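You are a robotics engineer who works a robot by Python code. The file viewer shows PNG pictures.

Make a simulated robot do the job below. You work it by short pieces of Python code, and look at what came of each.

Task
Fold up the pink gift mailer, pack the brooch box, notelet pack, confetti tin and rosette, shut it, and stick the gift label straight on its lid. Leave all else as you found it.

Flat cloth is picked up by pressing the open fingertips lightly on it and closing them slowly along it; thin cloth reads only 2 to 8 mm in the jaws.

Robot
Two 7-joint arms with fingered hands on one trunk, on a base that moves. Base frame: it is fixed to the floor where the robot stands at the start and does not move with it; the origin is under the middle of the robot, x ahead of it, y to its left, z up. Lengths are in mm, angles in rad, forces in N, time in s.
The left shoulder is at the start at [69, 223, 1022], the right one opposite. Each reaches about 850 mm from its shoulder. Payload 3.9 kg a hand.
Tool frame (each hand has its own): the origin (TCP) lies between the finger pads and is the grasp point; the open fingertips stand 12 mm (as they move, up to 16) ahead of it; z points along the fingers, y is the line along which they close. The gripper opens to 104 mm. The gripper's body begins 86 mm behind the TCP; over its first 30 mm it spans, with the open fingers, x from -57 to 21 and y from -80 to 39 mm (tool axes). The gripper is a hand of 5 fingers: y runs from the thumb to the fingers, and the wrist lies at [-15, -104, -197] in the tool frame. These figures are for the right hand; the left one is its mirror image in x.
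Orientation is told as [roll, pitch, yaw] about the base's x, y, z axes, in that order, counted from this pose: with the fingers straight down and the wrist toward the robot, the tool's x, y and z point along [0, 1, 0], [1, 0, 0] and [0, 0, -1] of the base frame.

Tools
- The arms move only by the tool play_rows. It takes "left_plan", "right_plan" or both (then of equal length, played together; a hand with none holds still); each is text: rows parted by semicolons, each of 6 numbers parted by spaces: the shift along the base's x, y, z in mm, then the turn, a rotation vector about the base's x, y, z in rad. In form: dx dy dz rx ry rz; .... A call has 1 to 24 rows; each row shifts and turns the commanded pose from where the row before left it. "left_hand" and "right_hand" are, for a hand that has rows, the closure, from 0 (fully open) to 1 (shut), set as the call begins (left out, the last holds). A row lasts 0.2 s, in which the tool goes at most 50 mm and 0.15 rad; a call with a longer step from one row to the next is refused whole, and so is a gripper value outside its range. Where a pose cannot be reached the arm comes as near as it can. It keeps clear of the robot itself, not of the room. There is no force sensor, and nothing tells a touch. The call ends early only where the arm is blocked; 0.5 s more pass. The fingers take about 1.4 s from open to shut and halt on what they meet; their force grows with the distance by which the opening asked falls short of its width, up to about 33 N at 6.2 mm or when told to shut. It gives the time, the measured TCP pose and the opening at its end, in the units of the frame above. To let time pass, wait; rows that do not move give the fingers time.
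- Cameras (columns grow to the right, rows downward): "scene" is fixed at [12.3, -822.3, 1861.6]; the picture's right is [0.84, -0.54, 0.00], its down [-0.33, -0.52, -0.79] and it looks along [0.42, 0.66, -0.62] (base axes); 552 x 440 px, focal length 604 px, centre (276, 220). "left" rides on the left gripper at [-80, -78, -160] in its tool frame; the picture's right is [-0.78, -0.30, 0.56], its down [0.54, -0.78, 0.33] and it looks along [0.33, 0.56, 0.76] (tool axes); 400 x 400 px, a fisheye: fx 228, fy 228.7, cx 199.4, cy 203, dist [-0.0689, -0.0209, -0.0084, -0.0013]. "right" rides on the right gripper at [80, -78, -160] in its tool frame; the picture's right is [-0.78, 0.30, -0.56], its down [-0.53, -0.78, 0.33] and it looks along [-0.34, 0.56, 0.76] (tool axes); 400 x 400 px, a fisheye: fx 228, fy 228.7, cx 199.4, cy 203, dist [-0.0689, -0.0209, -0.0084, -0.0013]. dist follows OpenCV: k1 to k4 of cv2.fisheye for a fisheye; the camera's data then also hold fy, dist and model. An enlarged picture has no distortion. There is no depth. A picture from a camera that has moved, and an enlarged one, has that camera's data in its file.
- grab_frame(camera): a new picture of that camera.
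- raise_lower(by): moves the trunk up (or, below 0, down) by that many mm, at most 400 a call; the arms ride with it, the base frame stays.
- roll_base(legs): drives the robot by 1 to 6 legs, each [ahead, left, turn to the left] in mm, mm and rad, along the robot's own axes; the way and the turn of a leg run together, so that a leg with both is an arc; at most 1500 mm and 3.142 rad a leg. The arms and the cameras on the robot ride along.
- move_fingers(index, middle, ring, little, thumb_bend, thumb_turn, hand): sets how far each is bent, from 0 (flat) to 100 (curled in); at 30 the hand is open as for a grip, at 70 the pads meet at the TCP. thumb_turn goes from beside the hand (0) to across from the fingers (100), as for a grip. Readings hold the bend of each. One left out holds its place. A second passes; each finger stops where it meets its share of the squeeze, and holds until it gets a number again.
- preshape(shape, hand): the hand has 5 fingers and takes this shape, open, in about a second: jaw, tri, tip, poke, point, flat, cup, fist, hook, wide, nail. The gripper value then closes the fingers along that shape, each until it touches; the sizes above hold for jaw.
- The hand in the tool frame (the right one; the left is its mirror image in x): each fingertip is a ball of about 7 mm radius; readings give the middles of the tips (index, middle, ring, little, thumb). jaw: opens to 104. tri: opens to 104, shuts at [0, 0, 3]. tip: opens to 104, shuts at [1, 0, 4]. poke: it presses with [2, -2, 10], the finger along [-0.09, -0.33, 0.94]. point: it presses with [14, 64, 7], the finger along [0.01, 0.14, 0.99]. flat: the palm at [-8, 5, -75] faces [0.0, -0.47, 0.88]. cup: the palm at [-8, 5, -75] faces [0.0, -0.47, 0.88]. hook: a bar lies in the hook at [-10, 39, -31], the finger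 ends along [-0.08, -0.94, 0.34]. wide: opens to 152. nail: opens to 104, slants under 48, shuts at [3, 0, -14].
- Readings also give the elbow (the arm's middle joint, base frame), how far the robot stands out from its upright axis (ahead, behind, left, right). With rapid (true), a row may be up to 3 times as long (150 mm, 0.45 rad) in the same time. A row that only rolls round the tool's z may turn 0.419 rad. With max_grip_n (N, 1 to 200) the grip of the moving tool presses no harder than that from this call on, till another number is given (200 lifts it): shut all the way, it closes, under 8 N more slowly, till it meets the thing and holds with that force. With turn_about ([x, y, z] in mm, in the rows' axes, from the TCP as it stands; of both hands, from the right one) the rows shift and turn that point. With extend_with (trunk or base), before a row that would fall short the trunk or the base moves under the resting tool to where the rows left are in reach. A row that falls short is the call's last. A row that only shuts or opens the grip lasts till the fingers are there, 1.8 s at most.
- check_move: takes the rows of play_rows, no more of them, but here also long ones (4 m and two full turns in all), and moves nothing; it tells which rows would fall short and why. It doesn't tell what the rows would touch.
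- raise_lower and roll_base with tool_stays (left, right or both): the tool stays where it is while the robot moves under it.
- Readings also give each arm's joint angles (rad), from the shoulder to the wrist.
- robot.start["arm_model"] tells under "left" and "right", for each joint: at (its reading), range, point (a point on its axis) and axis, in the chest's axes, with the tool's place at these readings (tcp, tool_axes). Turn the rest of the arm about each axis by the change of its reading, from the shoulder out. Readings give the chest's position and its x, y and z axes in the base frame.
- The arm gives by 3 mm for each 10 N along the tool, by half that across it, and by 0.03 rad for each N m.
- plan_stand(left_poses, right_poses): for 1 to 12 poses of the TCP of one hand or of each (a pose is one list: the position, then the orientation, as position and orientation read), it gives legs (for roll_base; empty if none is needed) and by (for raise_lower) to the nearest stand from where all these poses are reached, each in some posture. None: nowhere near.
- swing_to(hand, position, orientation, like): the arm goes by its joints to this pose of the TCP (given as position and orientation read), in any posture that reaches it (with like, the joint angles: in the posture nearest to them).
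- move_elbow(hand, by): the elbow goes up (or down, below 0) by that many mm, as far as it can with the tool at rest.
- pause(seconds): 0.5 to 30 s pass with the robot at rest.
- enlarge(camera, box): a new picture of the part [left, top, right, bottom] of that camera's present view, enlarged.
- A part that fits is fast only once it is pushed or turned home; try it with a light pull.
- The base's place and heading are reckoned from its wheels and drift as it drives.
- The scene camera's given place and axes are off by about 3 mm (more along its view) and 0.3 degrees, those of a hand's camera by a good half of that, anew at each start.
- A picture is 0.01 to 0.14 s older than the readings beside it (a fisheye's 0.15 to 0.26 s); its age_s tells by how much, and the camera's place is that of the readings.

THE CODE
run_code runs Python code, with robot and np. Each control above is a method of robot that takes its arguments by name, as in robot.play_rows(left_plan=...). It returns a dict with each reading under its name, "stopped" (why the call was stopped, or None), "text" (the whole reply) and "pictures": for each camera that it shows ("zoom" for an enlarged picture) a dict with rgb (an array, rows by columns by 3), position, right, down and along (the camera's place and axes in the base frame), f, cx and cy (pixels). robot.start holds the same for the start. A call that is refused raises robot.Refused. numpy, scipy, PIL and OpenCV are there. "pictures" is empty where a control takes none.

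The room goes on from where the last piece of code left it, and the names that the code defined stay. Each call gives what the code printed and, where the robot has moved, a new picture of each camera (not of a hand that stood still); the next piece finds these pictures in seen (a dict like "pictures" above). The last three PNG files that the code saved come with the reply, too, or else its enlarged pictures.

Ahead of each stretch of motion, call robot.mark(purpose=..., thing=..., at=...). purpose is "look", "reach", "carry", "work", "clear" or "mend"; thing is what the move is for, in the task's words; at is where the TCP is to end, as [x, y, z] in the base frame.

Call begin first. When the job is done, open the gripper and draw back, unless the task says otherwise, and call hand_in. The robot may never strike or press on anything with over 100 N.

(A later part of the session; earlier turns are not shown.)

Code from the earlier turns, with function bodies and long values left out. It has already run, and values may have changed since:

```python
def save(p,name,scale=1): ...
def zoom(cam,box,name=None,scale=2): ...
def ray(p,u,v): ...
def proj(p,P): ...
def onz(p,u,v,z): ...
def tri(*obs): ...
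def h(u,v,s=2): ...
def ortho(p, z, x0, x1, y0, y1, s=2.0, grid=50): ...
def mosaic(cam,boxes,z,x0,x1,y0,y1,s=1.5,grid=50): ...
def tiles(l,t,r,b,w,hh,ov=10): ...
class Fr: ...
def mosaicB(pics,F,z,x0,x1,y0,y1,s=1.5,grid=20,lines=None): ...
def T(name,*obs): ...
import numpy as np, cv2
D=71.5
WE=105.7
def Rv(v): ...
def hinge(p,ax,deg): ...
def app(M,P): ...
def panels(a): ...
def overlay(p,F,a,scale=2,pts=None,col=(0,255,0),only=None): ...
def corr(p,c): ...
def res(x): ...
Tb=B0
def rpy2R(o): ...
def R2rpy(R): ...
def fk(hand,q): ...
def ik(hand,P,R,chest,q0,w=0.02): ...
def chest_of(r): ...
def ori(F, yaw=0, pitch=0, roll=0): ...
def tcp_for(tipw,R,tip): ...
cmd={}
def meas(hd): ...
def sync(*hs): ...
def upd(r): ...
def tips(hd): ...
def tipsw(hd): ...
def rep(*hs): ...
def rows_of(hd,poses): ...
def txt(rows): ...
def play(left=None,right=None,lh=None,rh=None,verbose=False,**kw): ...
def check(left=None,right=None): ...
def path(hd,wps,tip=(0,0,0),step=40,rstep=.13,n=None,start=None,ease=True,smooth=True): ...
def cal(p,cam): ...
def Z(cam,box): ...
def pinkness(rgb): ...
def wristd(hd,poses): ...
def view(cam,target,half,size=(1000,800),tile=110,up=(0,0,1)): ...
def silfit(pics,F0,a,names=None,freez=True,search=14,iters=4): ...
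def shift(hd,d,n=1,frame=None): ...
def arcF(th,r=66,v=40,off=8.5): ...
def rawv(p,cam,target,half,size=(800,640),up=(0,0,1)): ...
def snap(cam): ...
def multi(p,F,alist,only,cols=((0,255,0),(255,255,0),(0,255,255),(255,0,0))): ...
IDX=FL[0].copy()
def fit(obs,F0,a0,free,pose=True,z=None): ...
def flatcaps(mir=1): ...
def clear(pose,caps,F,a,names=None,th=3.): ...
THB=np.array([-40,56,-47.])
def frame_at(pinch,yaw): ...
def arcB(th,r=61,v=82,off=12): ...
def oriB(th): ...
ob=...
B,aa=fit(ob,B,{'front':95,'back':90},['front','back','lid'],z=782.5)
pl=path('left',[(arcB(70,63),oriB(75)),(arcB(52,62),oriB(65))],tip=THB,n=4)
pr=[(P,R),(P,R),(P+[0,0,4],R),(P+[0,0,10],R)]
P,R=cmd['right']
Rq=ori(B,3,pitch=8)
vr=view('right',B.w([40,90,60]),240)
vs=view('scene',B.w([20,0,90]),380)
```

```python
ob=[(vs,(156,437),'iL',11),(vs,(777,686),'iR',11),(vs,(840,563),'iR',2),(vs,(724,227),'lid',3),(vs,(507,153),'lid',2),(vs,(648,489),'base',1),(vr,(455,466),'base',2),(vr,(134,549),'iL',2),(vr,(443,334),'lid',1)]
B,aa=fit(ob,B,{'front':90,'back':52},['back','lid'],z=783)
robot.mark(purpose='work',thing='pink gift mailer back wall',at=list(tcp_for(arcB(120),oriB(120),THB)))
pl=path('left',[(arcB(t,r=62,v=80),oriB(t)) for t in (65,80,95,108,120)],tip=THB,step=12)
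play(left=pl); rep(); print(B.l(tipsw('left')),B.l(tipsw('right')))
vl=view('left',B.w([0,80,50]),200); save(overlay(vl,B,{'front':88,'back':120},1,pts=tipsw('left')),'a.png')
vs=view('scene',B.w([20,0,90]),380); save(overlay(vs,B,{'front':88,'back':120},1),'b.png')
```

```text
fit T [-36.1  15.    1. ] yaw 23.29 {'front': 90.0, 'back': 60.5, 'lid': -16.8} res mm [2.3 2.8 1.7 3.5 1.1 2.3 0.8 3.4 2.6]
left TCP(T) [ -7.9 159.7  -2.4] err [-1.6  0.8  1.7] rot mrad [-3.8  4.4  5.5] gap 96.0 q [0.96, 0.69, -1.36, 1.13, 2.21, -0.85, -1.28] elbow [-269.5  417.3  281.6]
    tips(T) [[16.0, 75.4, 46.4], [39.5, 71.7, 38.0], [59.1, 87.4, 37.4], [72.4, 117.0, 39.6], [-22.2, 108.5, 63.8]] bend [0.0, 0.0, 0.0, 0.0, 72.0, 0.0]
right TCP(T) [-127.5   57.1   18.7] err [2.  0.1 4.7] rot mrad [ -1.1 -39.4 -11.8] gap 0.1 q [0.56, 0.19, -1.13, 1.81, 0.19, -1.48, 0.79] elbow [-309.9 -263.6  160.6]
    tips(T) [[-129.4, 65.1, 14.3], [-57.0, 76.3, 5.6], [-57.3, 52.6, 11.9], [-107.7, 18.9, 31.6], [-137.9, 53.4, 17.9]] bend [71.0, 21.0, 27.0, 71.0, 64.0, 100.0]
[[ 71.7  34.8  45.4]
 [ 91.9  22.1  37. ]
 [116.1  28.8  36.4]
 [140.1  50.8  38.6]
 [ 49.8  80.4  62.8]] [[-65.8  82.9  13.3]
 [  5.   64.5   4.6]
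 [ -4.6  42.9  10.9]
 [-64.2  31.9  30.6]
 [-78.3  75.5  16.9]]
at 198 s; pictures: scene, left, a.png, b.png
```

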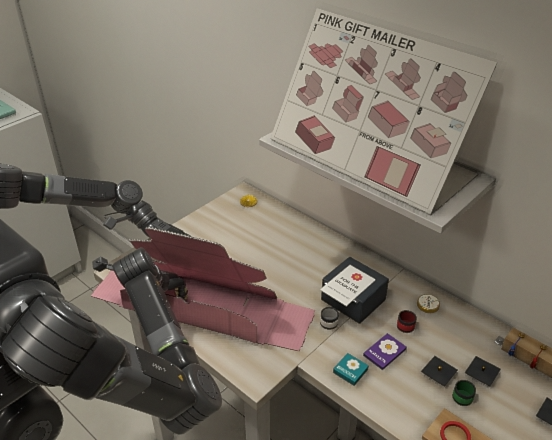

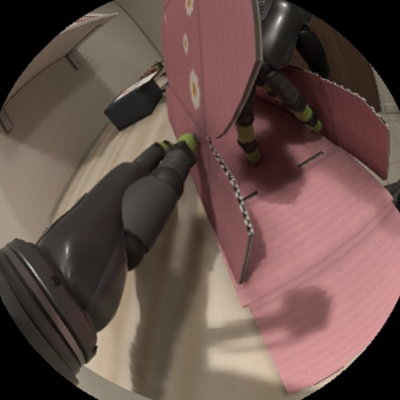

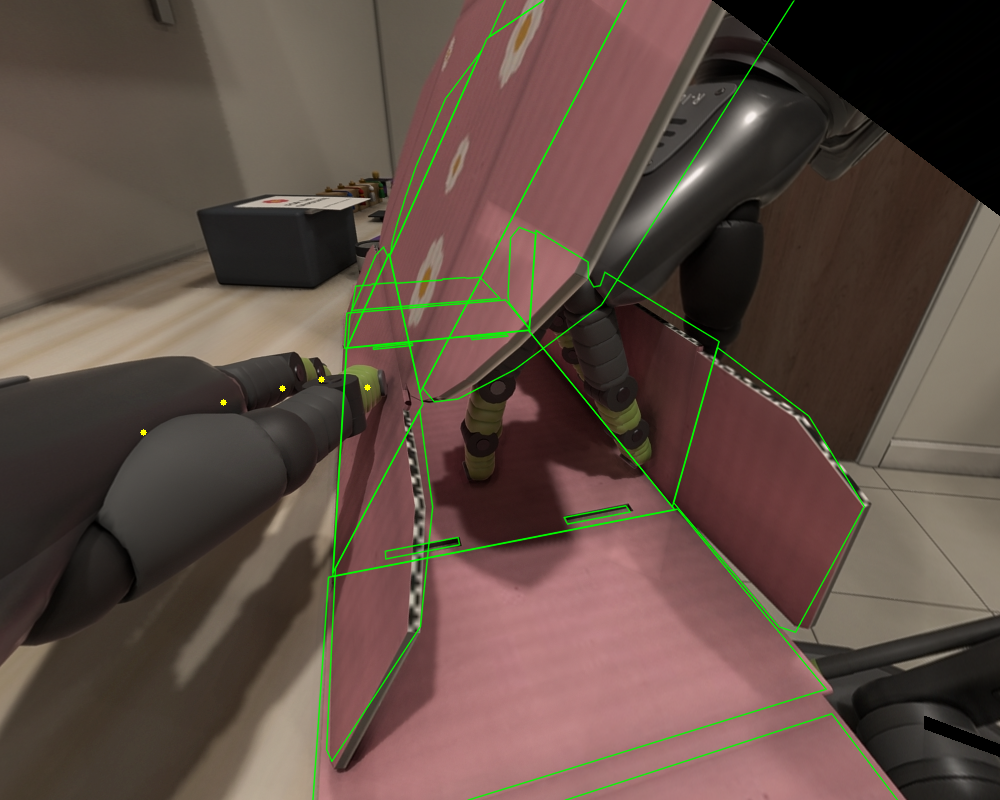

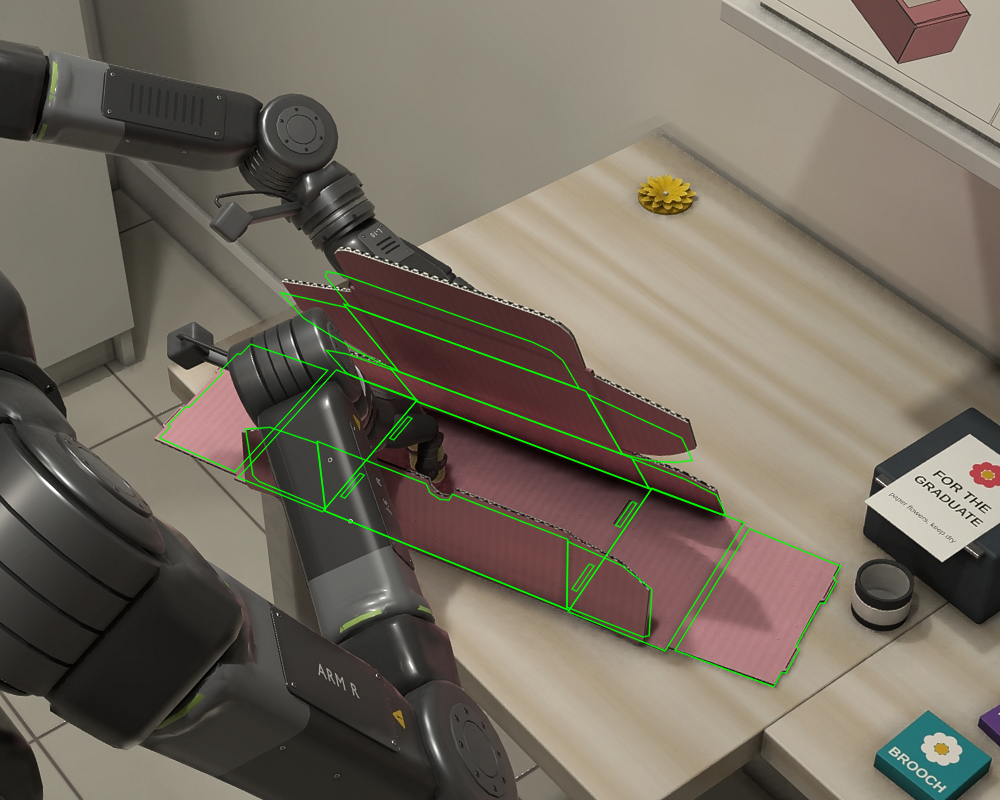

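```python
P,R=cmd['right']
robot.mark(purpose='work',thing='pink gift mailer back wall',at=list(tcp_for(arcB(147),oriB(147),THB)))
pr=path('right',[(P+[0,0,2],ori(B,2,pitch=-12))],n=4)
pl=path('left',[(arcB(126,62,80),oriB(126))],tip=THB,n=4)
play(left=pl,right=pr,rh=1.0); rep('right')
pl=path('left',[(arcB(t,r=62,v=80),oriB(t)) for t in (137,147)],tip=THB,n=4)
play(left=pl); rep(); print(B.l(tipsw('left')),B.l(tipsw('right')))
v1=rawv(snap('left'),'left',B.w([0,80,50]),200); save(overlay(v1,B,{'front':80,'back':145,'lid':-12},1,pts=tipsw('left')),'a.png')
vs=view('scene',B.w([20,0,90]),380); save(overlay(vs,B,{'front':80,'back':145,'lid':-12},1),'b.png')
```

```text
right TCP(T) [-128.3   55.9   16.7] err [ 1.2 -1.1  0.7] rot mrad [-10.8  -4.6  -5.9] gap 33.6 q [0.43, 0.3, -1.2, 1.93, -0.15, -1.21, 0.9] elbow [-347.2 -302.3  143.7]
    tips(T) [[-127.9, 62.8, 13.1], [-86.6, 62.8, 22.8], [-79.4, 48.8, 26.1], [-111.1, 16.6, 29.7], [-151.0, 45.4, 8.5]] bend [71.0, 44.0, 43.0, 72.0, 56.0, 100.0]
left TCP(T) [-34.8 146.4 -21.5] err [-2.1  0.1  1.2] rot mrad [-4.8  6.2  2.1] gap 96.0 q [0.91, 0.68, -1.39, 1.14, 2.28, -0.84, -1.31] elbow [-275.2  420.9  271.9]
    tips(T) [[-8.5, 64.1, 29.5], [14.6, 59.9, 19.9], [34.1, 75.5, 17.6], [47.7, 105.2, 17.8], [-39.4, 99.3, 45.2]] bend [0.0, 0.0, 0.0, 0.0, 72.0, 0.0]
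right TCP(T) [-128.9   55.7   16.8] err [ 0.6 -1.3  0.8] rot mrad [-6.8 -3.8 -7.1] gap 20.5 q [0.43, 0.31, -1.2, 1.93, -0.15, -1.21, 0.9] elbow [-350.3 -301.   143.5]
    tips(T) [[-128.5, 62.6, 13.3], [-106.9, 53.5, 17.0], [-101.9, 38.9, 20.7], [-111.6, 16.3, 29.6], [-152.5, 44.6, 8.5]] bend [71.0, 61.0, 63.0, 72.0, 55.0, 100.0]
[[ 44.8  34.2  28.5]
 [ 64.3  21.2  18.9]
 [ 88.4  27.8  16.6]
 [112.6  49.7  16.8]
 [ 30.4  78.7  44.2]] [[-66.   80.2  12.3]
 [-49.8  63.3  16. ]
 [-51.   48.   19.7]
 [-68.9  31.1  28.6]
 [-95.2  73.2   7.5]]
at 202 s; pictures: scene, right, left, a.png, b.png
```

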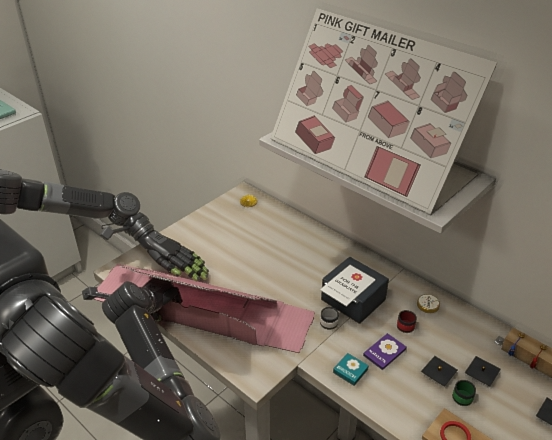

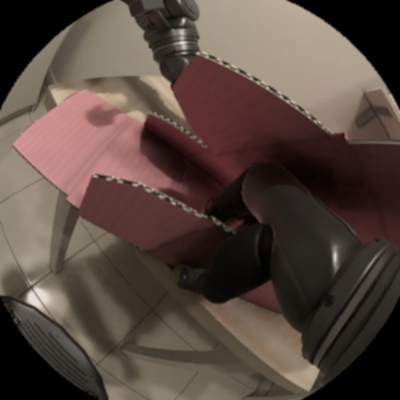

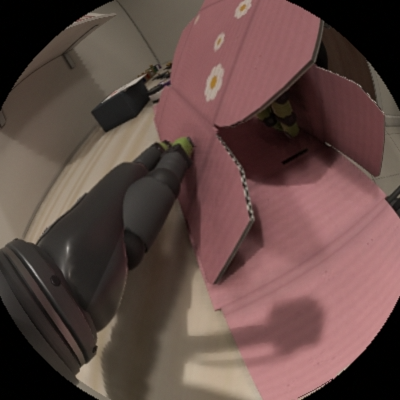

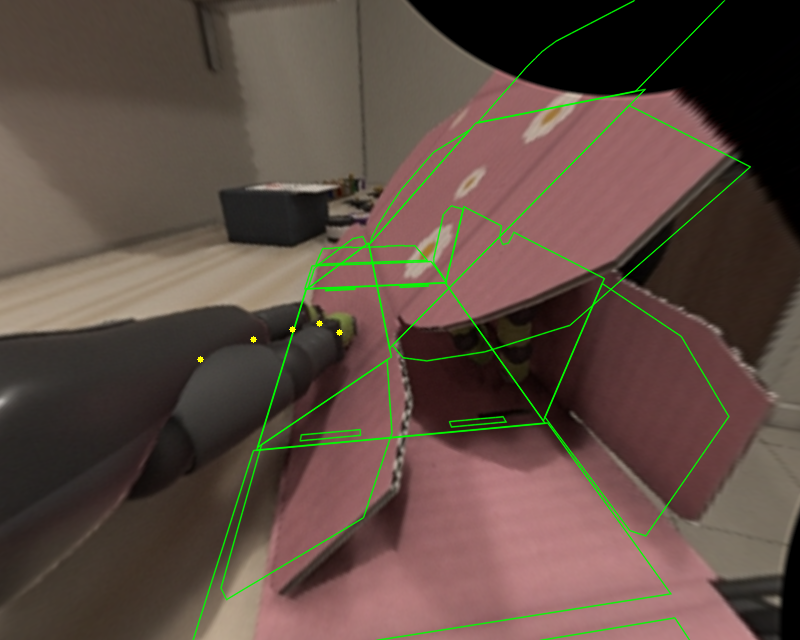

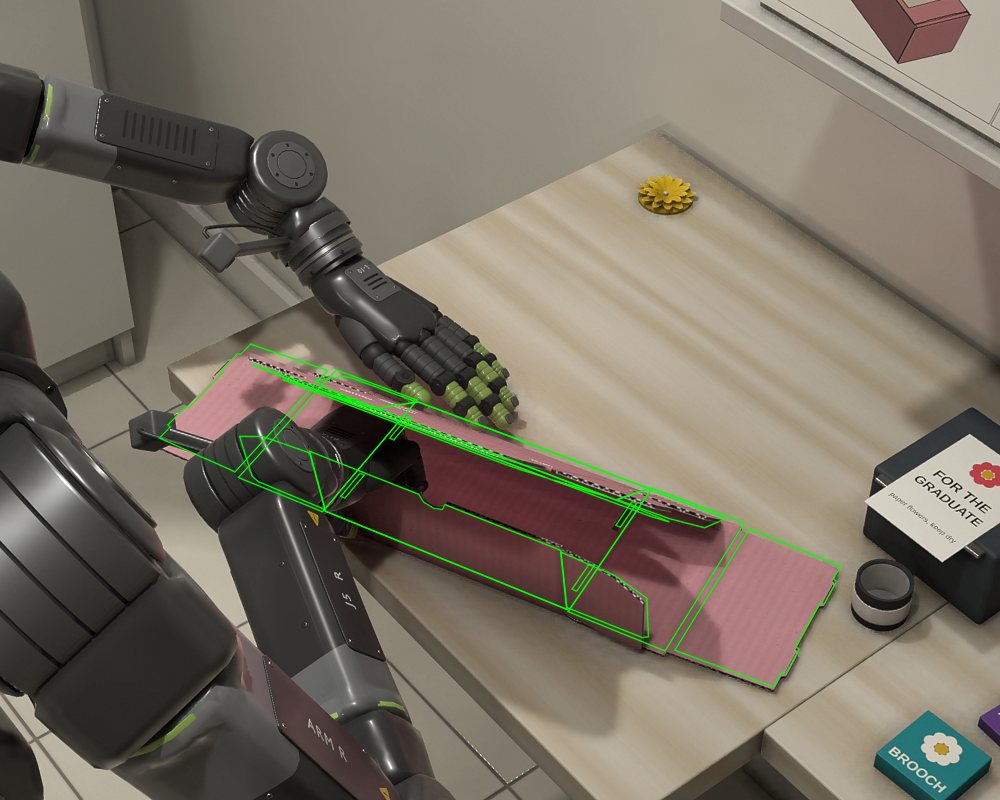

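```python
play(right=shift('right',[0,0,3],n=2)+[shift('right',[0,0,3])[0]]*4,rh=1.0); rep(); print(B.l(tipsw('left')),B.l(tipsw('right')))
vl=view('left',B.w([0,80,50]),200); save(overlay(vl,B,{'front':80,'back':145,'lid':-12},1,pts=tipsw('left')),'a.png')
vr=view('right',B.w([0,130,30]),200); save(overlay(vr,B,{'front':80,'back':145,'lid':-12},1,pts=tipsw('right')),'b.png')
```

```text
left TCP(T) [-33.9 147.2 -22.1] err [-1.2  0.9  0.6] rot mrad [-10.9   8.    8.1] gap 96.0 q [0.91, 0.69, -1.39, 1.14, 2.28, -0.84, -1.31] elbow [-276.3  417.3  271.1]
    tips(T) [[-7.0, 65.4, 29.3], [16.0, 61.3, 19.8], [35.5, 76.9, 17.3], [48.8, 106.7, 17.3], [-36.4, 99.6, 45.0]] bend [0.0, 0.0, 0.0, 0.0, 72.0, 0.0]
right TCP(T) [-131.1   54.9   17.8] err [-1.6 -2.1 -1.2] rot mrad [-8.6 -2.4 -7.3] gap 0.3 q [0.43, 0.31, -1.2, 1.94, -0.15, -1.22, 0.9] elbow [-350.3 -301.   143.5]
    tips(T) [[-134.1, 59.6, 16.0], [-127.6, 44.6, 17.0], [-119.6, 30.5, 16.6], [-115.0, 16.4, 30.7], [-143.7, 50.0, 13.8]] bend [72.0, 73.0, 72.0, 72.0, 62.0, 100.0]
[[ 46.6  34.8  28.3]
 [ 66.2  21.9  18.8]
 [ 90.2  28.6  16.3]
 [114.3  50.6  16.3]
 [ 33.2  77.8  44. ]] [[-72.4  79.7  15. ]
 [-72.3  63.3  16. ]
 [-70.6  47.3  15.6]
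 [-71.9  32.4  29.7]
 [-85.   74.6  12.8]]
at 204 s; pictures: scene, right, a.png, b.png
```

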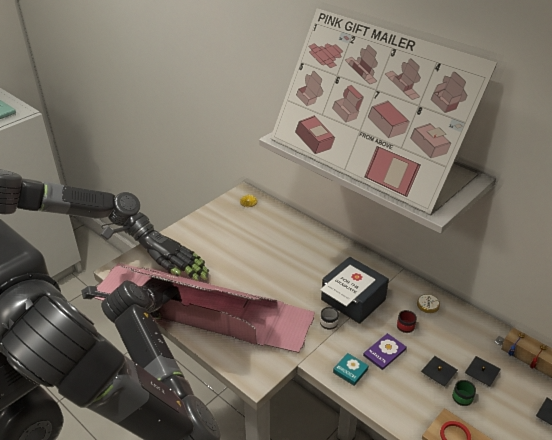

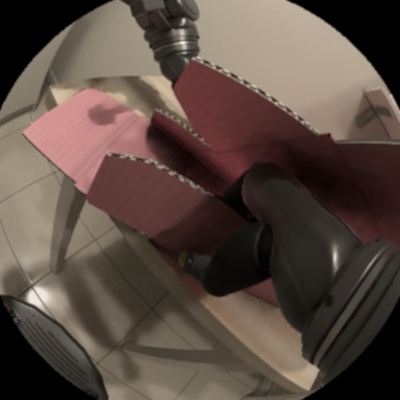

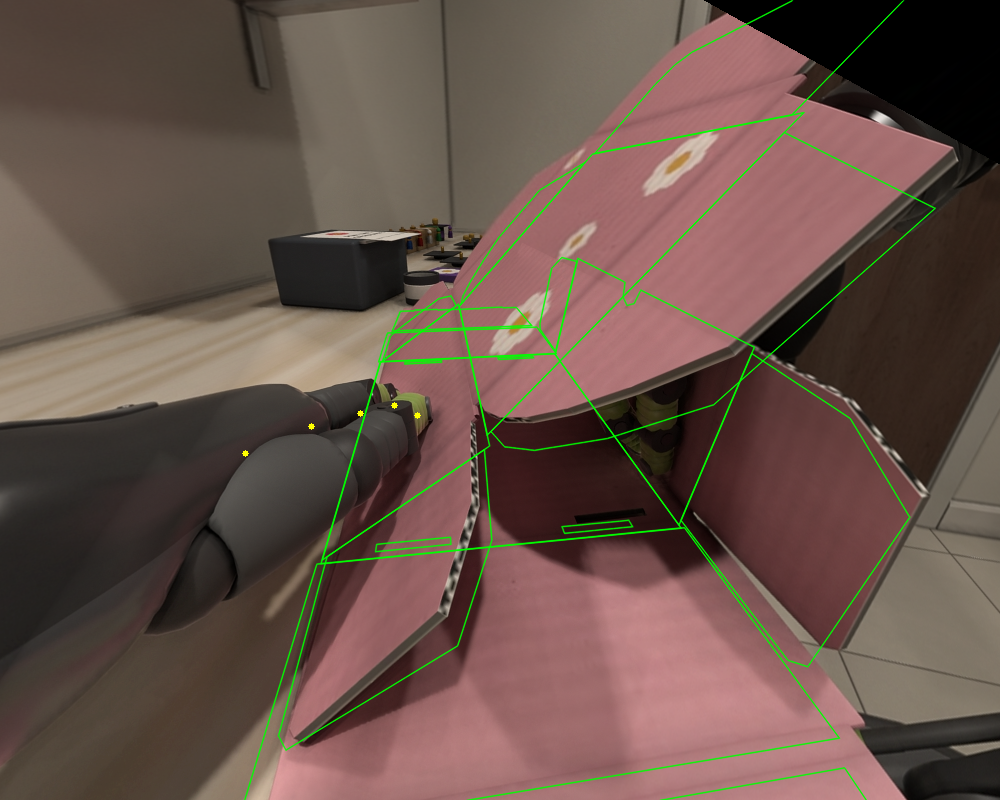

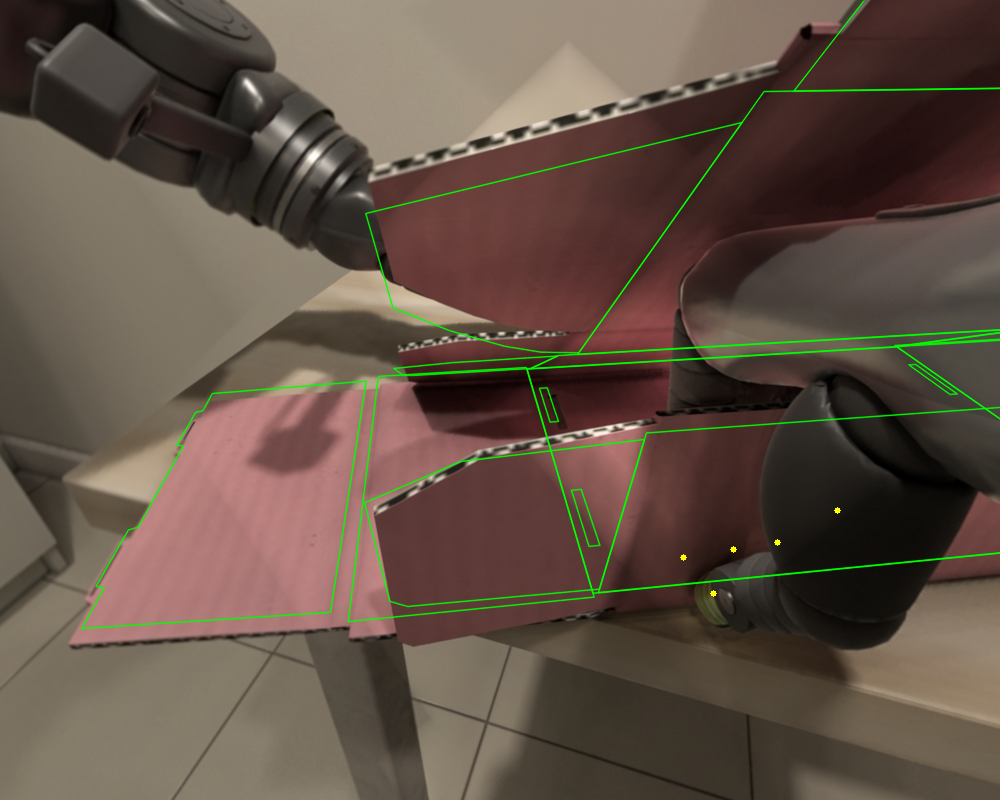

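```python
B=Fr(*B.w([-4,0,0])[:2],B.a+np.radians(.5),783.)
Ra=ori(B,-96,pitch=-16,roll=6)
pl=path('left',[(arcB(140,60,79,9),ori(B,-96,pitch=-16,roll=-3)),(arcB(150,62,79,9),Ra)],tip=THB,n=4); pl+=[pl[-1]]*4
play(left=pl); rep('left'); print(B.l(tipsw('left')))
v1=rawv(snap('left'),'left',B.w([0,80,50]),200); save(multi(v1,B,[{'back':a} for a in (135,145,155)],['back','ebL']),'a.png')
pl=path('left',[(arcB(t,62,82,9),ori(B,-94,pitch=-14,roll=0)) for t in (125,100,78,60)],tip=THB,step=22)
play(left=pl); rep(); print(B.l(tipsw('left')))
vs=view('scene',B.w([20,0,90]),380); save(overlay(vs,B,{'front':80,'back':76,'lid':-5},1),'b.png')
vr=view('right',B.w([0,130,50]),200); save(overlay(vr,B,{'front':80,'back':76,'lid':-5},1,pts=tipsw('left')),'c.png')
```

```text
left TCP(T) [-20.8 148.2 -12.5] err [-1.   0.5  3.8] rot mrad [-15.7   6.3   3.2] gap 96.0 q [0.86, 0.79, -1.36, 1.39, 2.11, -0.53, -1.39] elbow [-301.1  446.8  272. ]
    tips(T) [[-10.4, 62.3, 38.3], [14.5, 58.9, 36.5], [33.4, 74.6, 41.8], [45.4, 104.2, 48.5], [-38.9, 96.3, 47.1]] bend [0.0, 0.0, 0.0, 0.0, 72.0, 1.0]
[[ 46.6  32.9  37.3]
 [ 68.1  19.7  35.5]
 [ 91.7  26.5  40.8]
 [114.6  48.7  47.5]
 [ 34.2  75.5  46.1]]
left TCP(T) [ 50.  186.3  -8.6] err [-1.2 -0.6  0.4] rot mrad [-7.9  5.4 -3.6] gap 96.0 q [0.97, 0.63, -1.31, 0.95, 2.22, -0.83, -1.48] elbow [-255.2  401.5  280.8]
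    tips(T) [[68.3, 100.5, 40.0], [93.0, 97.8, 35.5], [111.8, 114.0, 38.8], [123.7, 143.9, 44.4], [27.3, 131.5, 51.4]] bend [0.0, 0.0, 0.0, 0.0, 70.0, 0.0]
right TCP(T) [-127.9   54.9   19.4] err [ 1.6 -2.1  0.4] rot mrad [-4.7 -3.9 -9.7] gap 0.3 q [0.43, 0.3, -1.2, 1.94, -0.15, -1.22, 0.9] elbow [-348.3 -304.3  146.1]
    tips(T) [[-130.9, 59.7, 17.6], [-125.1, 44.5, 18.6], [-116.4, 30.6, 18.2], [-113.2, 15.7, 32.5], [-140.5, 50.2, 14.2]] bend [72.0, 73.0, 72.0, 72.0, 63.0, 100.0]
[[134.   36.1  39. ]
 [155.5  23.7  34.5]
 [179.3  30.9  37.8]
 [202.2  53.4  43.4]
 [109.   81.   50.4]]
at 208 s; pictures: scene, left, a.png, b.png, c.png
```

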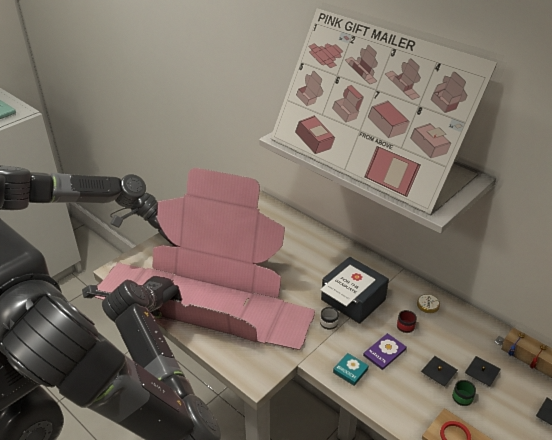

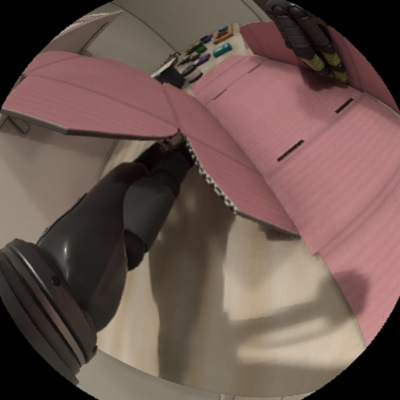

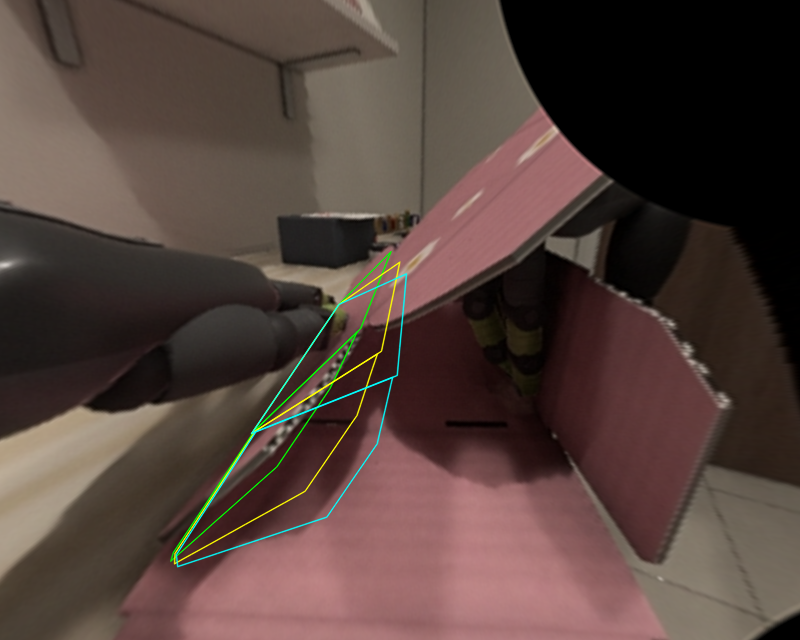

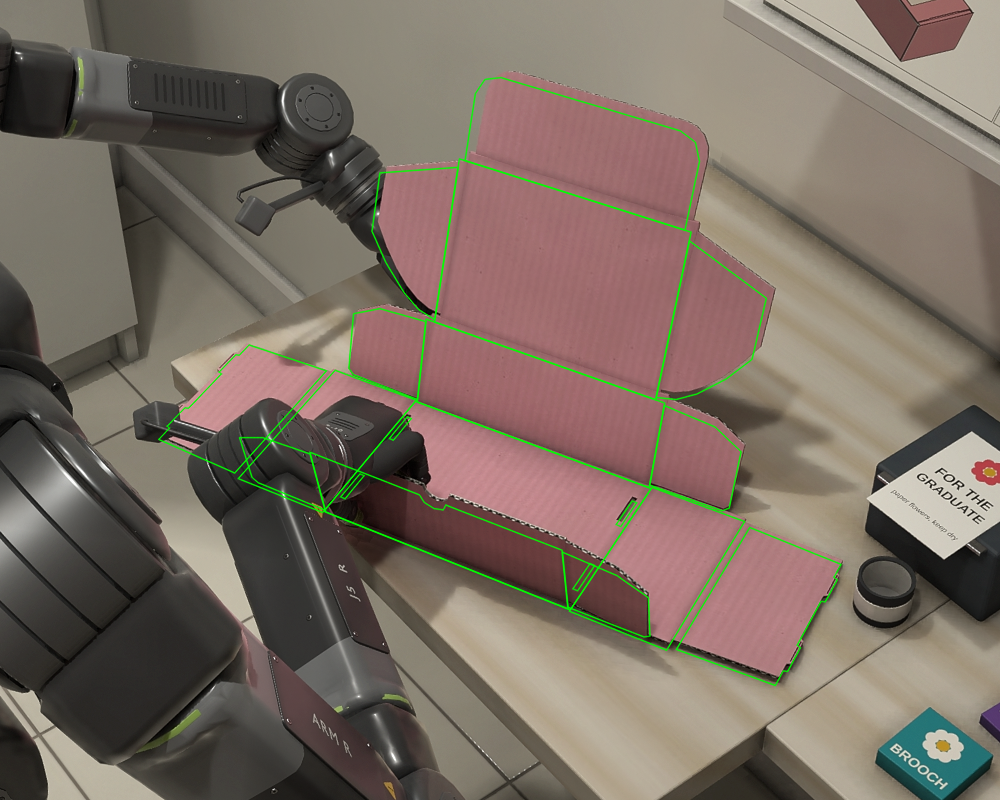

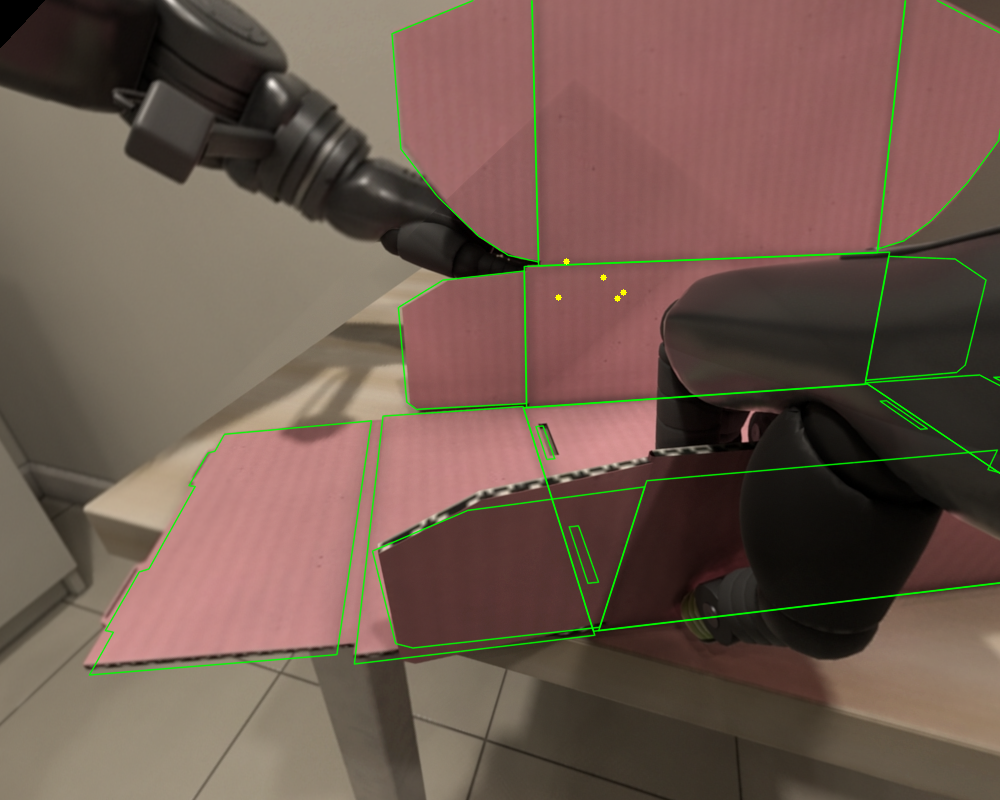

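```python
robot.mark(purpose='reach',thing='pink gift mailer left ears',at=list(tcp_for(B.w([108,162,42]),ori(B,-100,pitch=18),IDX)))
pl=path('left',[(B.w([130,110,48]),ori(B,-96,pitch=-2)),(B.w([108,162,42]),ori(B,-100,pitch=18))],tip=IDX,n=8)
P,R=cmd['right']; Rq=ori(B,3,pitch=-6)
pr=[(P,R)]*2+path('right',[(B.w([-76,60,17]),Rq),(B.w([-76,-25,17]),Rq),(B.w([-75.5,-25,14.5]),Rq)],n=6)
check(left=pl,right=pr)
play(left=pl,right=pr,rh=0.78)
play(right=[cmd['right']],rh=1.0)
upd(robot.move_fingers(middle=100,ring=100,little=100,hand='left'))
upd(robot.move_fingers(middle=22,ring=24,hand='right')); print(tips('left'),tips('right'))
P,R=cmd['right']; play(right=path('right',[(P+[0,0,-1],ori(B,3,pitch=8))],n=3)); rep(); print(B.l(tipsw('right')))
vs=view('scene',B.w([20,0,90]),380); save(overlay(vs,B,{'front':82,'back':73},1),'b.png')
vl=view('left',B.w([20,100,30]),200); save(overlay(vl,B,{'front':82,'back':73},1,pts=tipsw('left')),'a.png')
vr=view('right',B.w([0,100,40]),200); save(overlay(vr,B,{'front':82,'back':73},1,pts=tipsw('left')),'c.png')
```

```text
every row is in reach
left fingertips at the last pose, as now bent (base frame): [[393.0, 339.0, 826.0], [417.0, 344.0, 818.0], [433.0, 360.0, 825.0], [444.0, 385.0, 843.0], [354.0, 352.0, 860.0]]
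right fingertips at the last pose, as now bent (base frame): [[365.0, 82.0, 796.0], [375.0, 70.0, 797.0], [388.0, 58.0, 797.0], [397.0, 46.0, 811.0], [359.0, 70.0, 794.0]]
[[-11.6  95.7 -23.4]
 [  9.1 -20.6 -25.3]
 [ 23.4 -25.5 -32.1]
 [ 37.7 -18.5 -39.1]
 [-41.4  56.7 -46.3]] [[  6.    9.2   5.1]
 [-13.9  64.2   5.3]
 [-28.   64.7  -1.7]
 [-43.2   4.7 -12.1]
 [  1.2  -3.1   1.9]]
left TCP(T) [-20.3 302.8  50.1] err [-2.5 -1.2  0.3] rot mrad [-6.2 -0.5  1.4] gap 38.7 q [1.31, 0.89, -1.66, 1.38, 1.74, -1.02, -0.94] elbow [-272.7  467.2  371.7]
    tips(T) [[-8.0, 204.6, 43.4], [-11.7, 305.5, 99.9], [3.2, 310.1, 106.7], [16.2, 309.1, 112.3], [-44.1, 226.8, 77.1]] bend [0.0, 94.0, 95.0, 96.0, 33.0, 12.0]
right TCP(T) [-98.  -42.   15.4] err [ 0.8 -2.1  0.9] rot mrad [ -9.4 -14.4   0.4] gap 0.2 q [0.63, 0.48, -1.11, 1.87, 0.43, -1.32, 0.68] elbow [-307.  -358.2  197.7]
    tips(T) [[-92.5, -32.0, 8.9], [-15.3, -19.2, 8.7], [-27.2, -39.0, 9.3], [-73.1, -77.6, 27.4], [-99.8, -42.5, 13.6]] bend [66.0, 15.0, 26.0, 71.0, 74.0, 100.0]
[[-66.5 -20.3   7.9]
 [  9.3 -39.8   7.7]
 [ -9.6 -53.1   8.3]
 [-67.1 -69.9  26.4]
 [-77.5 -27.   12.6]]
at 215 s; pictures: scene, right, left, b.png, a.png, c.png
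```

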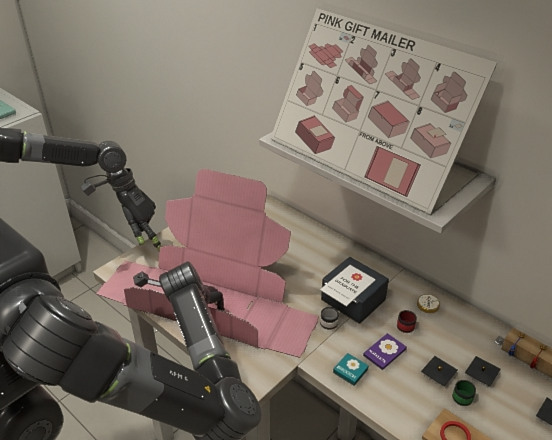

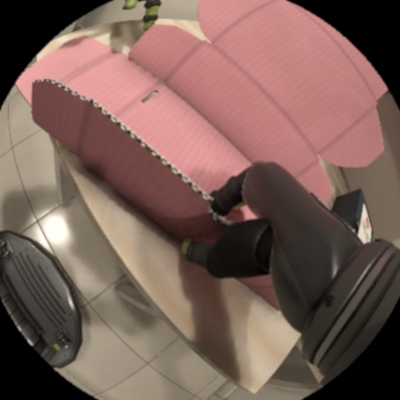

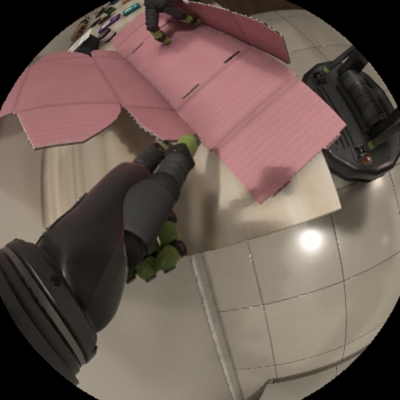

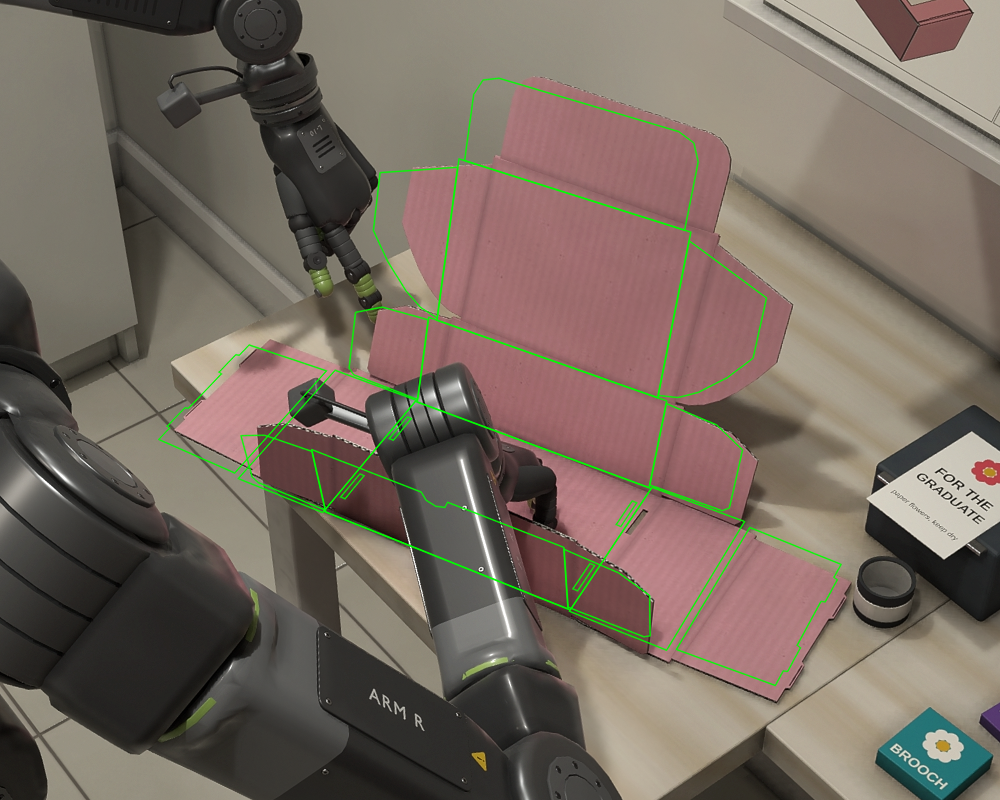

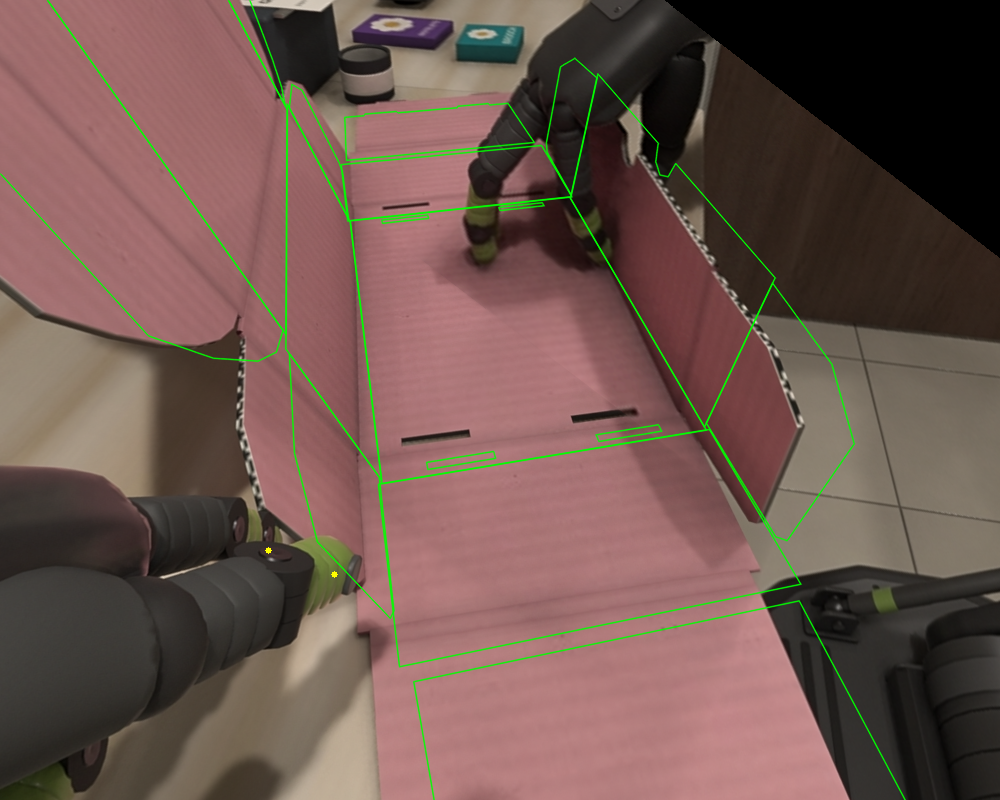

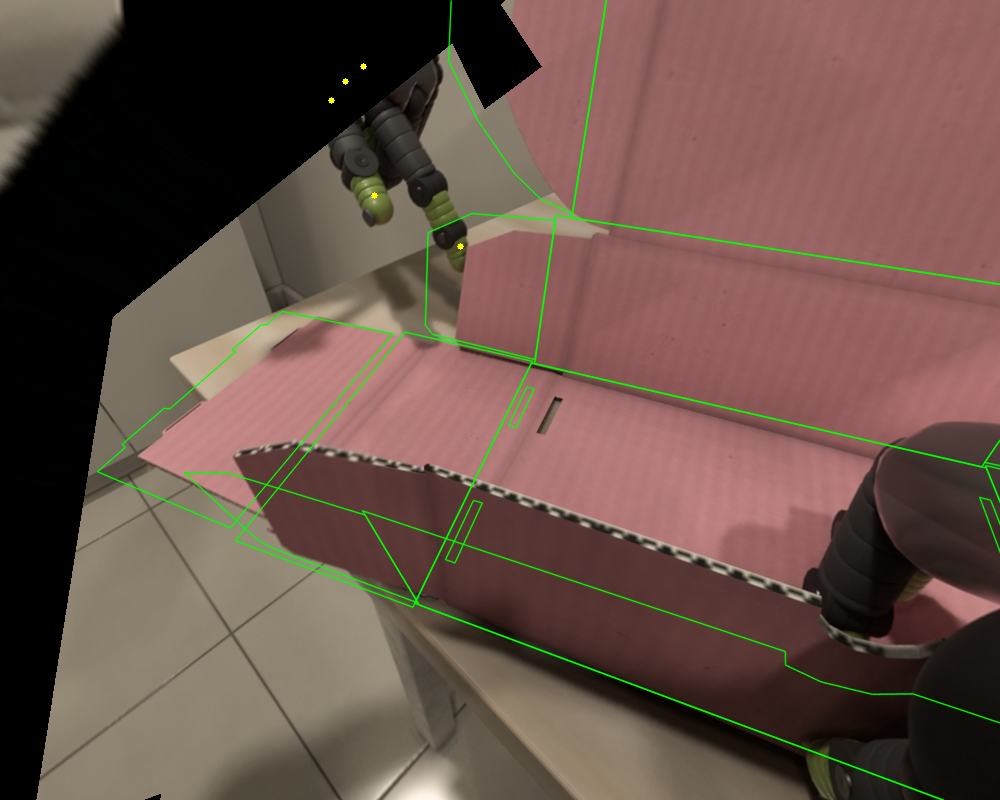

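```python
ob=[(vs,(174,428),'iL',11),(vs,(269,340),'iL',2),(vs,(779,701),'iR',11),(vs,(852,580),'iR',2),(vs,(720,236),'lid',3),(vs,(496,156),'lid',2),(vs,(674,403),'back',3),(vs,(446,318),'back',2),(vs,(260,428),'efL',3),
(vl,(357,449),'base',2),(vl,(357,631),'sL',2),(vl,(759,571),'sL',3),(vl,(238,328),'lid',1),(vl,(802,424),'efL',3),(vl,(260,510),'ebL',3),(vr,(138,455),'iL',11),(vr,(428,467),'front',2),(vr,(562,372),'base',2),(vr,(608,233),'lid',1),(vr,(237,455),'efL',3),(vr,(467,250),'ebL',3)]
B,aa=fit(ob,B,{'front':85,'back':68},['front','back','lid','efL','ebL'],z=783)
save(overlay(vl,B,aa,1),'a.png')
IDX=tips('left')[0].copy()
def pointcaps(mir=1):
    C=[((-41,56,-46),(-31,15,-72),9,11),((-31,15,-72),(-22,-15,-90),12,17),((-12,96,-24),(-8,25,-64),7,11)]
    for x0,x1,dz in ((10,9,0),(27,24,-4),(43,38,-12)):
        C+=[((x0,28,-62+dz),(x1,14,-16+dz),11,9),((x1,14,-16+dz),(x1,-21,-25+dz),9,8)]
    C+=[((-5,20,-70),(0,-45,-125),16,26),((38,15,-72),(28,-45,-125),15,26),((15,-60,-140),(15,-104,-197),38,45),((-80,-78,-160),(-80,-78,-161),24,24)]
    P=[];r=[]
    for a,b,r0,r1 in C:
        for t in np.linspace(0,1,7): P.append(np.array(a)*(1-t)+np.array(b)*t); r.append(r0*(1-t)+r1*t)
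    return np.array(P)*[mir,1,1],np.array(r)
CP=pointcaps()
def earpt(F,wall,wang,beta,side=1,r=52,hh=24,off=9):
    """fingertip centre that pushes an ear, folded by beta, on its outer face"""
    sg=1 if wall=='back' else -1
    M=hinge([sg*D,0,0],[0,-sg,0],wang)@hinge([0,side*WE,0],[side,0,0],beta)
    return F.w(app(M,np.array([sg*(D+hh),side*(WE+r),-off])))
def plan_ear(F,wall,side,betas,wangs,yaws,pitch=18,hh=24,r=52):
    return [(earpt(F,wall,w,b,side,hh=hh,r=r),ori(F,y*side,pitch=pitch)) for b,w,y in zip(betas,wangs,yaws)]
bet=[-8,15,40,65,90,110,128,144]
wb=[aa['back']]*2+[74,74,70,68,66,64]; yb=[-104,-102,-96,-88,-78,-70,-64,-60]
wpb=plan_ear(B,'back',1,bet,wb,yb)
for b,w,(p,R) in zip(bet,wb,wpb): print(b,B.l(p),clear((tcp_for(p,R,IDX),R),CP,B,{'back':w,'ebL':b,'front':aa['front']},['lid','wL','ebL','back','sL','efL','front']))
wf=[aa['front']]*2+[90,90,87,84,82,80]; yf=[-50,-52,-60,-70,-82,-92,-100,-106]
wpf=plan_ear(B,'front',1,bet,wf,yf)
for b,w,(p,R) in zip(bet,wf,wpf): print(b,B.l(p),clear((tcp_for(p,R,IDX),R),CP,B,{'back':aa['back'],'ebL':75,'efL':b,'front':w},['wL','ebL','sL','efL','front']))
```

```text
fit T [-34.    3.6   1. ] yaw 21.14 {'front': 90.1, 'back': 64.9, 'lid': 4.4, 'efL': -4.2, 'ebL': 0.8} res mm [ 4.1  2.5  0.9  0.8  1.1  1.1 11.5  8.3  1.   5.1  3.2  2.2  3.2  2.3  0.9  1.   1.3  6.   9.1  2.9 12.6]
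-8 [ 96.3 155.9  14.9] {'front': (160, 0), 'back': (44, 2), 'lid': (72, 2), 'efL': (138, 0), 'ebL': (-7, 2), 'wL': (41, 9), 'sL': (19, 2), 'table': 11}
15 [ 77.4 158.3  23.8] {'front': (144, 0), 'back': (44, 2), 'lid': (72, 2), 'efL': (118, 0), 'ebL': (0, 2), 'wL': (32, 7), 'sL': (16, 2), 'table': 20}
40 [ 52.6 151.3  30.4] {'front': (116, 0), 'back': (44, 2), 'lid': (72, 2), 'efL': (88, 0), 'ebL': (0, 2), 'wL': (30, 7), 'sL': (22, 2), 'table': 27}
65 [ 36.5 135.8  35. ] {'front': (87, 0), 'back': (44, 2), 'lid': (70, 2), 'efL': (67, 0), 'ebL': (0, 2), 'wL': (25, 7), 'sL': (27, 2), 'table': 31}
90 [ 30.8 114.7  40.3] {'front': (64, 0), 'back': (45, 2), 'lid': (68, 2), 'efL': (57, 0), 'ebL': (0, 2), 'wL': (31, 7), 'sL': (32, 2), 'table': 37}
110 [32.3 96.4 41.7] {'front': (56, 0), 'back': (44, 2), 'lid': (65, 7), 'efL': (55, 0), 'ebL': (0, 2), 'wL': (37, 7), 'sL': (35, 2), 'table': 38}
128 [38.8 80.8 40.8] {'front': (58, 0), 'back': (38, 2), 'lid': (58, 7), 'efL': (58, 0), 'ebL': (0, 2), 'wL': (38, 7), 'sL': (41, 2), 'table': 37}
144 [48.  68.9 38.2] {'front': (64, 0), 'back': (30, 2), 'lid': (50, 7), 'efL': (65, 0), 'ebL': (0, 2), 'wL': (35, 7), 'sL': (46, 3), 'table': 35}
-8 [-87.6 155.9  24. ] {'front': (44, 2), 'efL': (1, 2), 'ebL': (101, 2), 'wL': (197, 2), 'sL': (20, 2), 'table': 21}
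15 [-66.7 158.3  24. ] {'front': (44, 2), 'efL': (0, 2), 'ebL': (82, 2), 'wL': (178, 2), 'sL': (16, 2), 'table': 20}
40 [-45.  151.3  24. ] {'front': (44, 2), 'efL': (0, 2), 'ebL': (60, 2), 'wL': (147, 7), 'sL': (16, 2), 'table': 20}
65 [-28.2 135.8  24. ] {'front': (39, 0), 'efL': (0, 2), 'ebL': (39, 2), 'wL': (113, 7), 'sL': (16, 2), 'table': 20}
90 [-20.8 114.7  26.7] {'front': (30, 0), 'efL': (0, 2), 'ebL': (29, 2), 'wL': (82, 7), 'sL': (19, 2), 'table': 23}
110 [-22.4  96.4  29.3] {'front': (25, 0), 'efL': (0, 2), 'ebL': (14, 7), 'wL': (67, 7), 'sL': (23, 2), 'table': 26}
128 [-28.8  80.8  30.2] {'front': (19, 0), 'efL': (0, 2), 'ebL': (-3, 7), 'wL': (64, 7), 'sL': (32, 2), 'table': 27}
144 [-38.4  68.9  30.2] {'front': (14, 0), 'efL': (0, 2), 'ebL': (-9, 7), 'wL': (67, 7), 'sL': (38, 3), 'table': 27}
at 215 s; pictures: a.png
```

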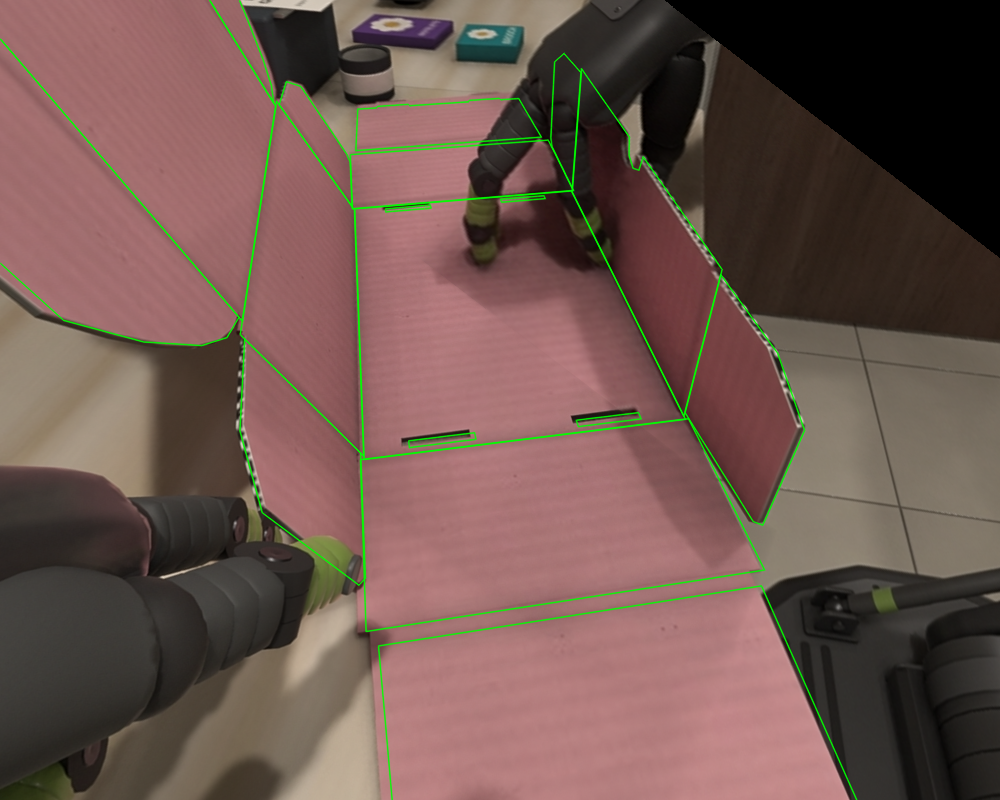

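```python
B=Fr(*Tb.w([-34.5,2.5,0])[:2],Tb.a+np.radians(21.1),783.)
bet=[-14,12,40,65,90,110,128,143]; hs=[34,30,26,24,24,24,24,24]
wb=[66,68,74,74,70,66,63,60]; yb=[-108,-104,-96,-88,-78,-70,-64,-60]
wpb=[(earpt(B,'back',w,b,1,hh=h_),ori(B,y,pitch=18)) for b,w,y,h_ in zip(bet,wb,yb,hs)]
print(B.l(tipsw('left')[0]),[B.l(p).round().tolist() for p,_ in wpb])
pl=path('left',[(B.w([116,166,30]),ori(B,-106,pitch=18))]+wpb,tip=IDX,step=17); print(len(pl),wristd('left',pl))
r=check(left=pl)
if 'every row' in r['text']:
    robot.mark(purpose='work',thing='pink gift mailer back-left ear',at=list(pl[-1][0]))
    play(left=pl); rep(); print(B.l(tipsw('left')))
    vr=view('right',B.w([20,90,40]),150); save(overlay(vr,B,{'front':88,'back':60,'ebL':143},1,pts=tipsw('left')[:1],only=['back','ebL','base']),'a.png')
    vl=view('left',B.w([30,70,40]),130); save(overlay(vl,B,{'front':88,'back':60,'ebL':143},1,pts=tipsw('left')[:1],only=['back','ebL','base']),'b.png')
```

```text
[ 97.5 179.   42.4] [[105.0, 154.0, 22.0], [81.0, 158.0, 29.0], [53.0, 151.0, 32.0], [36.0, 136.0, 35.0], [31.0, 115.0, 40.0], [34.0, 96.0, 43.0], [41.0, 81.0, 43.0], [50.0, 70.0, 40.0]]
13 [531, 554, 553, 534, 511, 486, 463, 442, 425, 414, 411, 415, 419]
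every row is in reach
left fingertips at the last pose, as now bent (base frame): [[418.0, 222.0, 824.0], [336.0, 281.0, 880.0], [342.0, 295.0, 888.0], [350.0, 305.0, 893.0], [379.0, 207.0, 858.0]]
left TCP(T) [-85.6 155.3  47.4] err [-3.7 -1.  -0.9] rot mrad [-1.4  7.4 -2.3] gap 38.6 q [1.29, 0.78, -1.72, 1.84, 1.1, -0.99, 0.5] elbow [-248.8  442.3  361.4]
    tips(T) [[-17.4, 83.8, 40.7], [-71.3, 154.6, 103.9], [-61.0, 166.8, 110.1], [-52.7, 178.9, 113.5], [-58.5, 80.2, 73.8]] bend [1.0, 100.0, 100.0, 100.0, 33.0, 12.0]
right TCP(T) [-98.  -41.1  16.4] err [ 0.8 -1.2  1.9] rot mrad [  0.8 -21.5  -5.5] gap 0.2 q [0.63, 0.48, -1.1, 1.88, 0.43, -1.31, 0.69] elbow [-306.  -358.7  192. ]
    tips(T) [[-92.5, -32.3, 10.2], [-23.8, -21.0, 8.8], [-27.1, -38.4, 10.9], [-73.3, -76.9, 28.2], [-101.3, -41.3, 13.5]] bend [67.0, 20.0, 26.0, 71.0, 75.0, 100.0]
[[ 45.2  69.8  39.7]
 [ 20.4 155.2 102.9]
 [ 34.4 162.9 109.1]
 [ 46.5 171.1 112.5]
 [  5.6  81.1  72.8]]
at 219 s; pictures: scene, left, a.png, b.png
```

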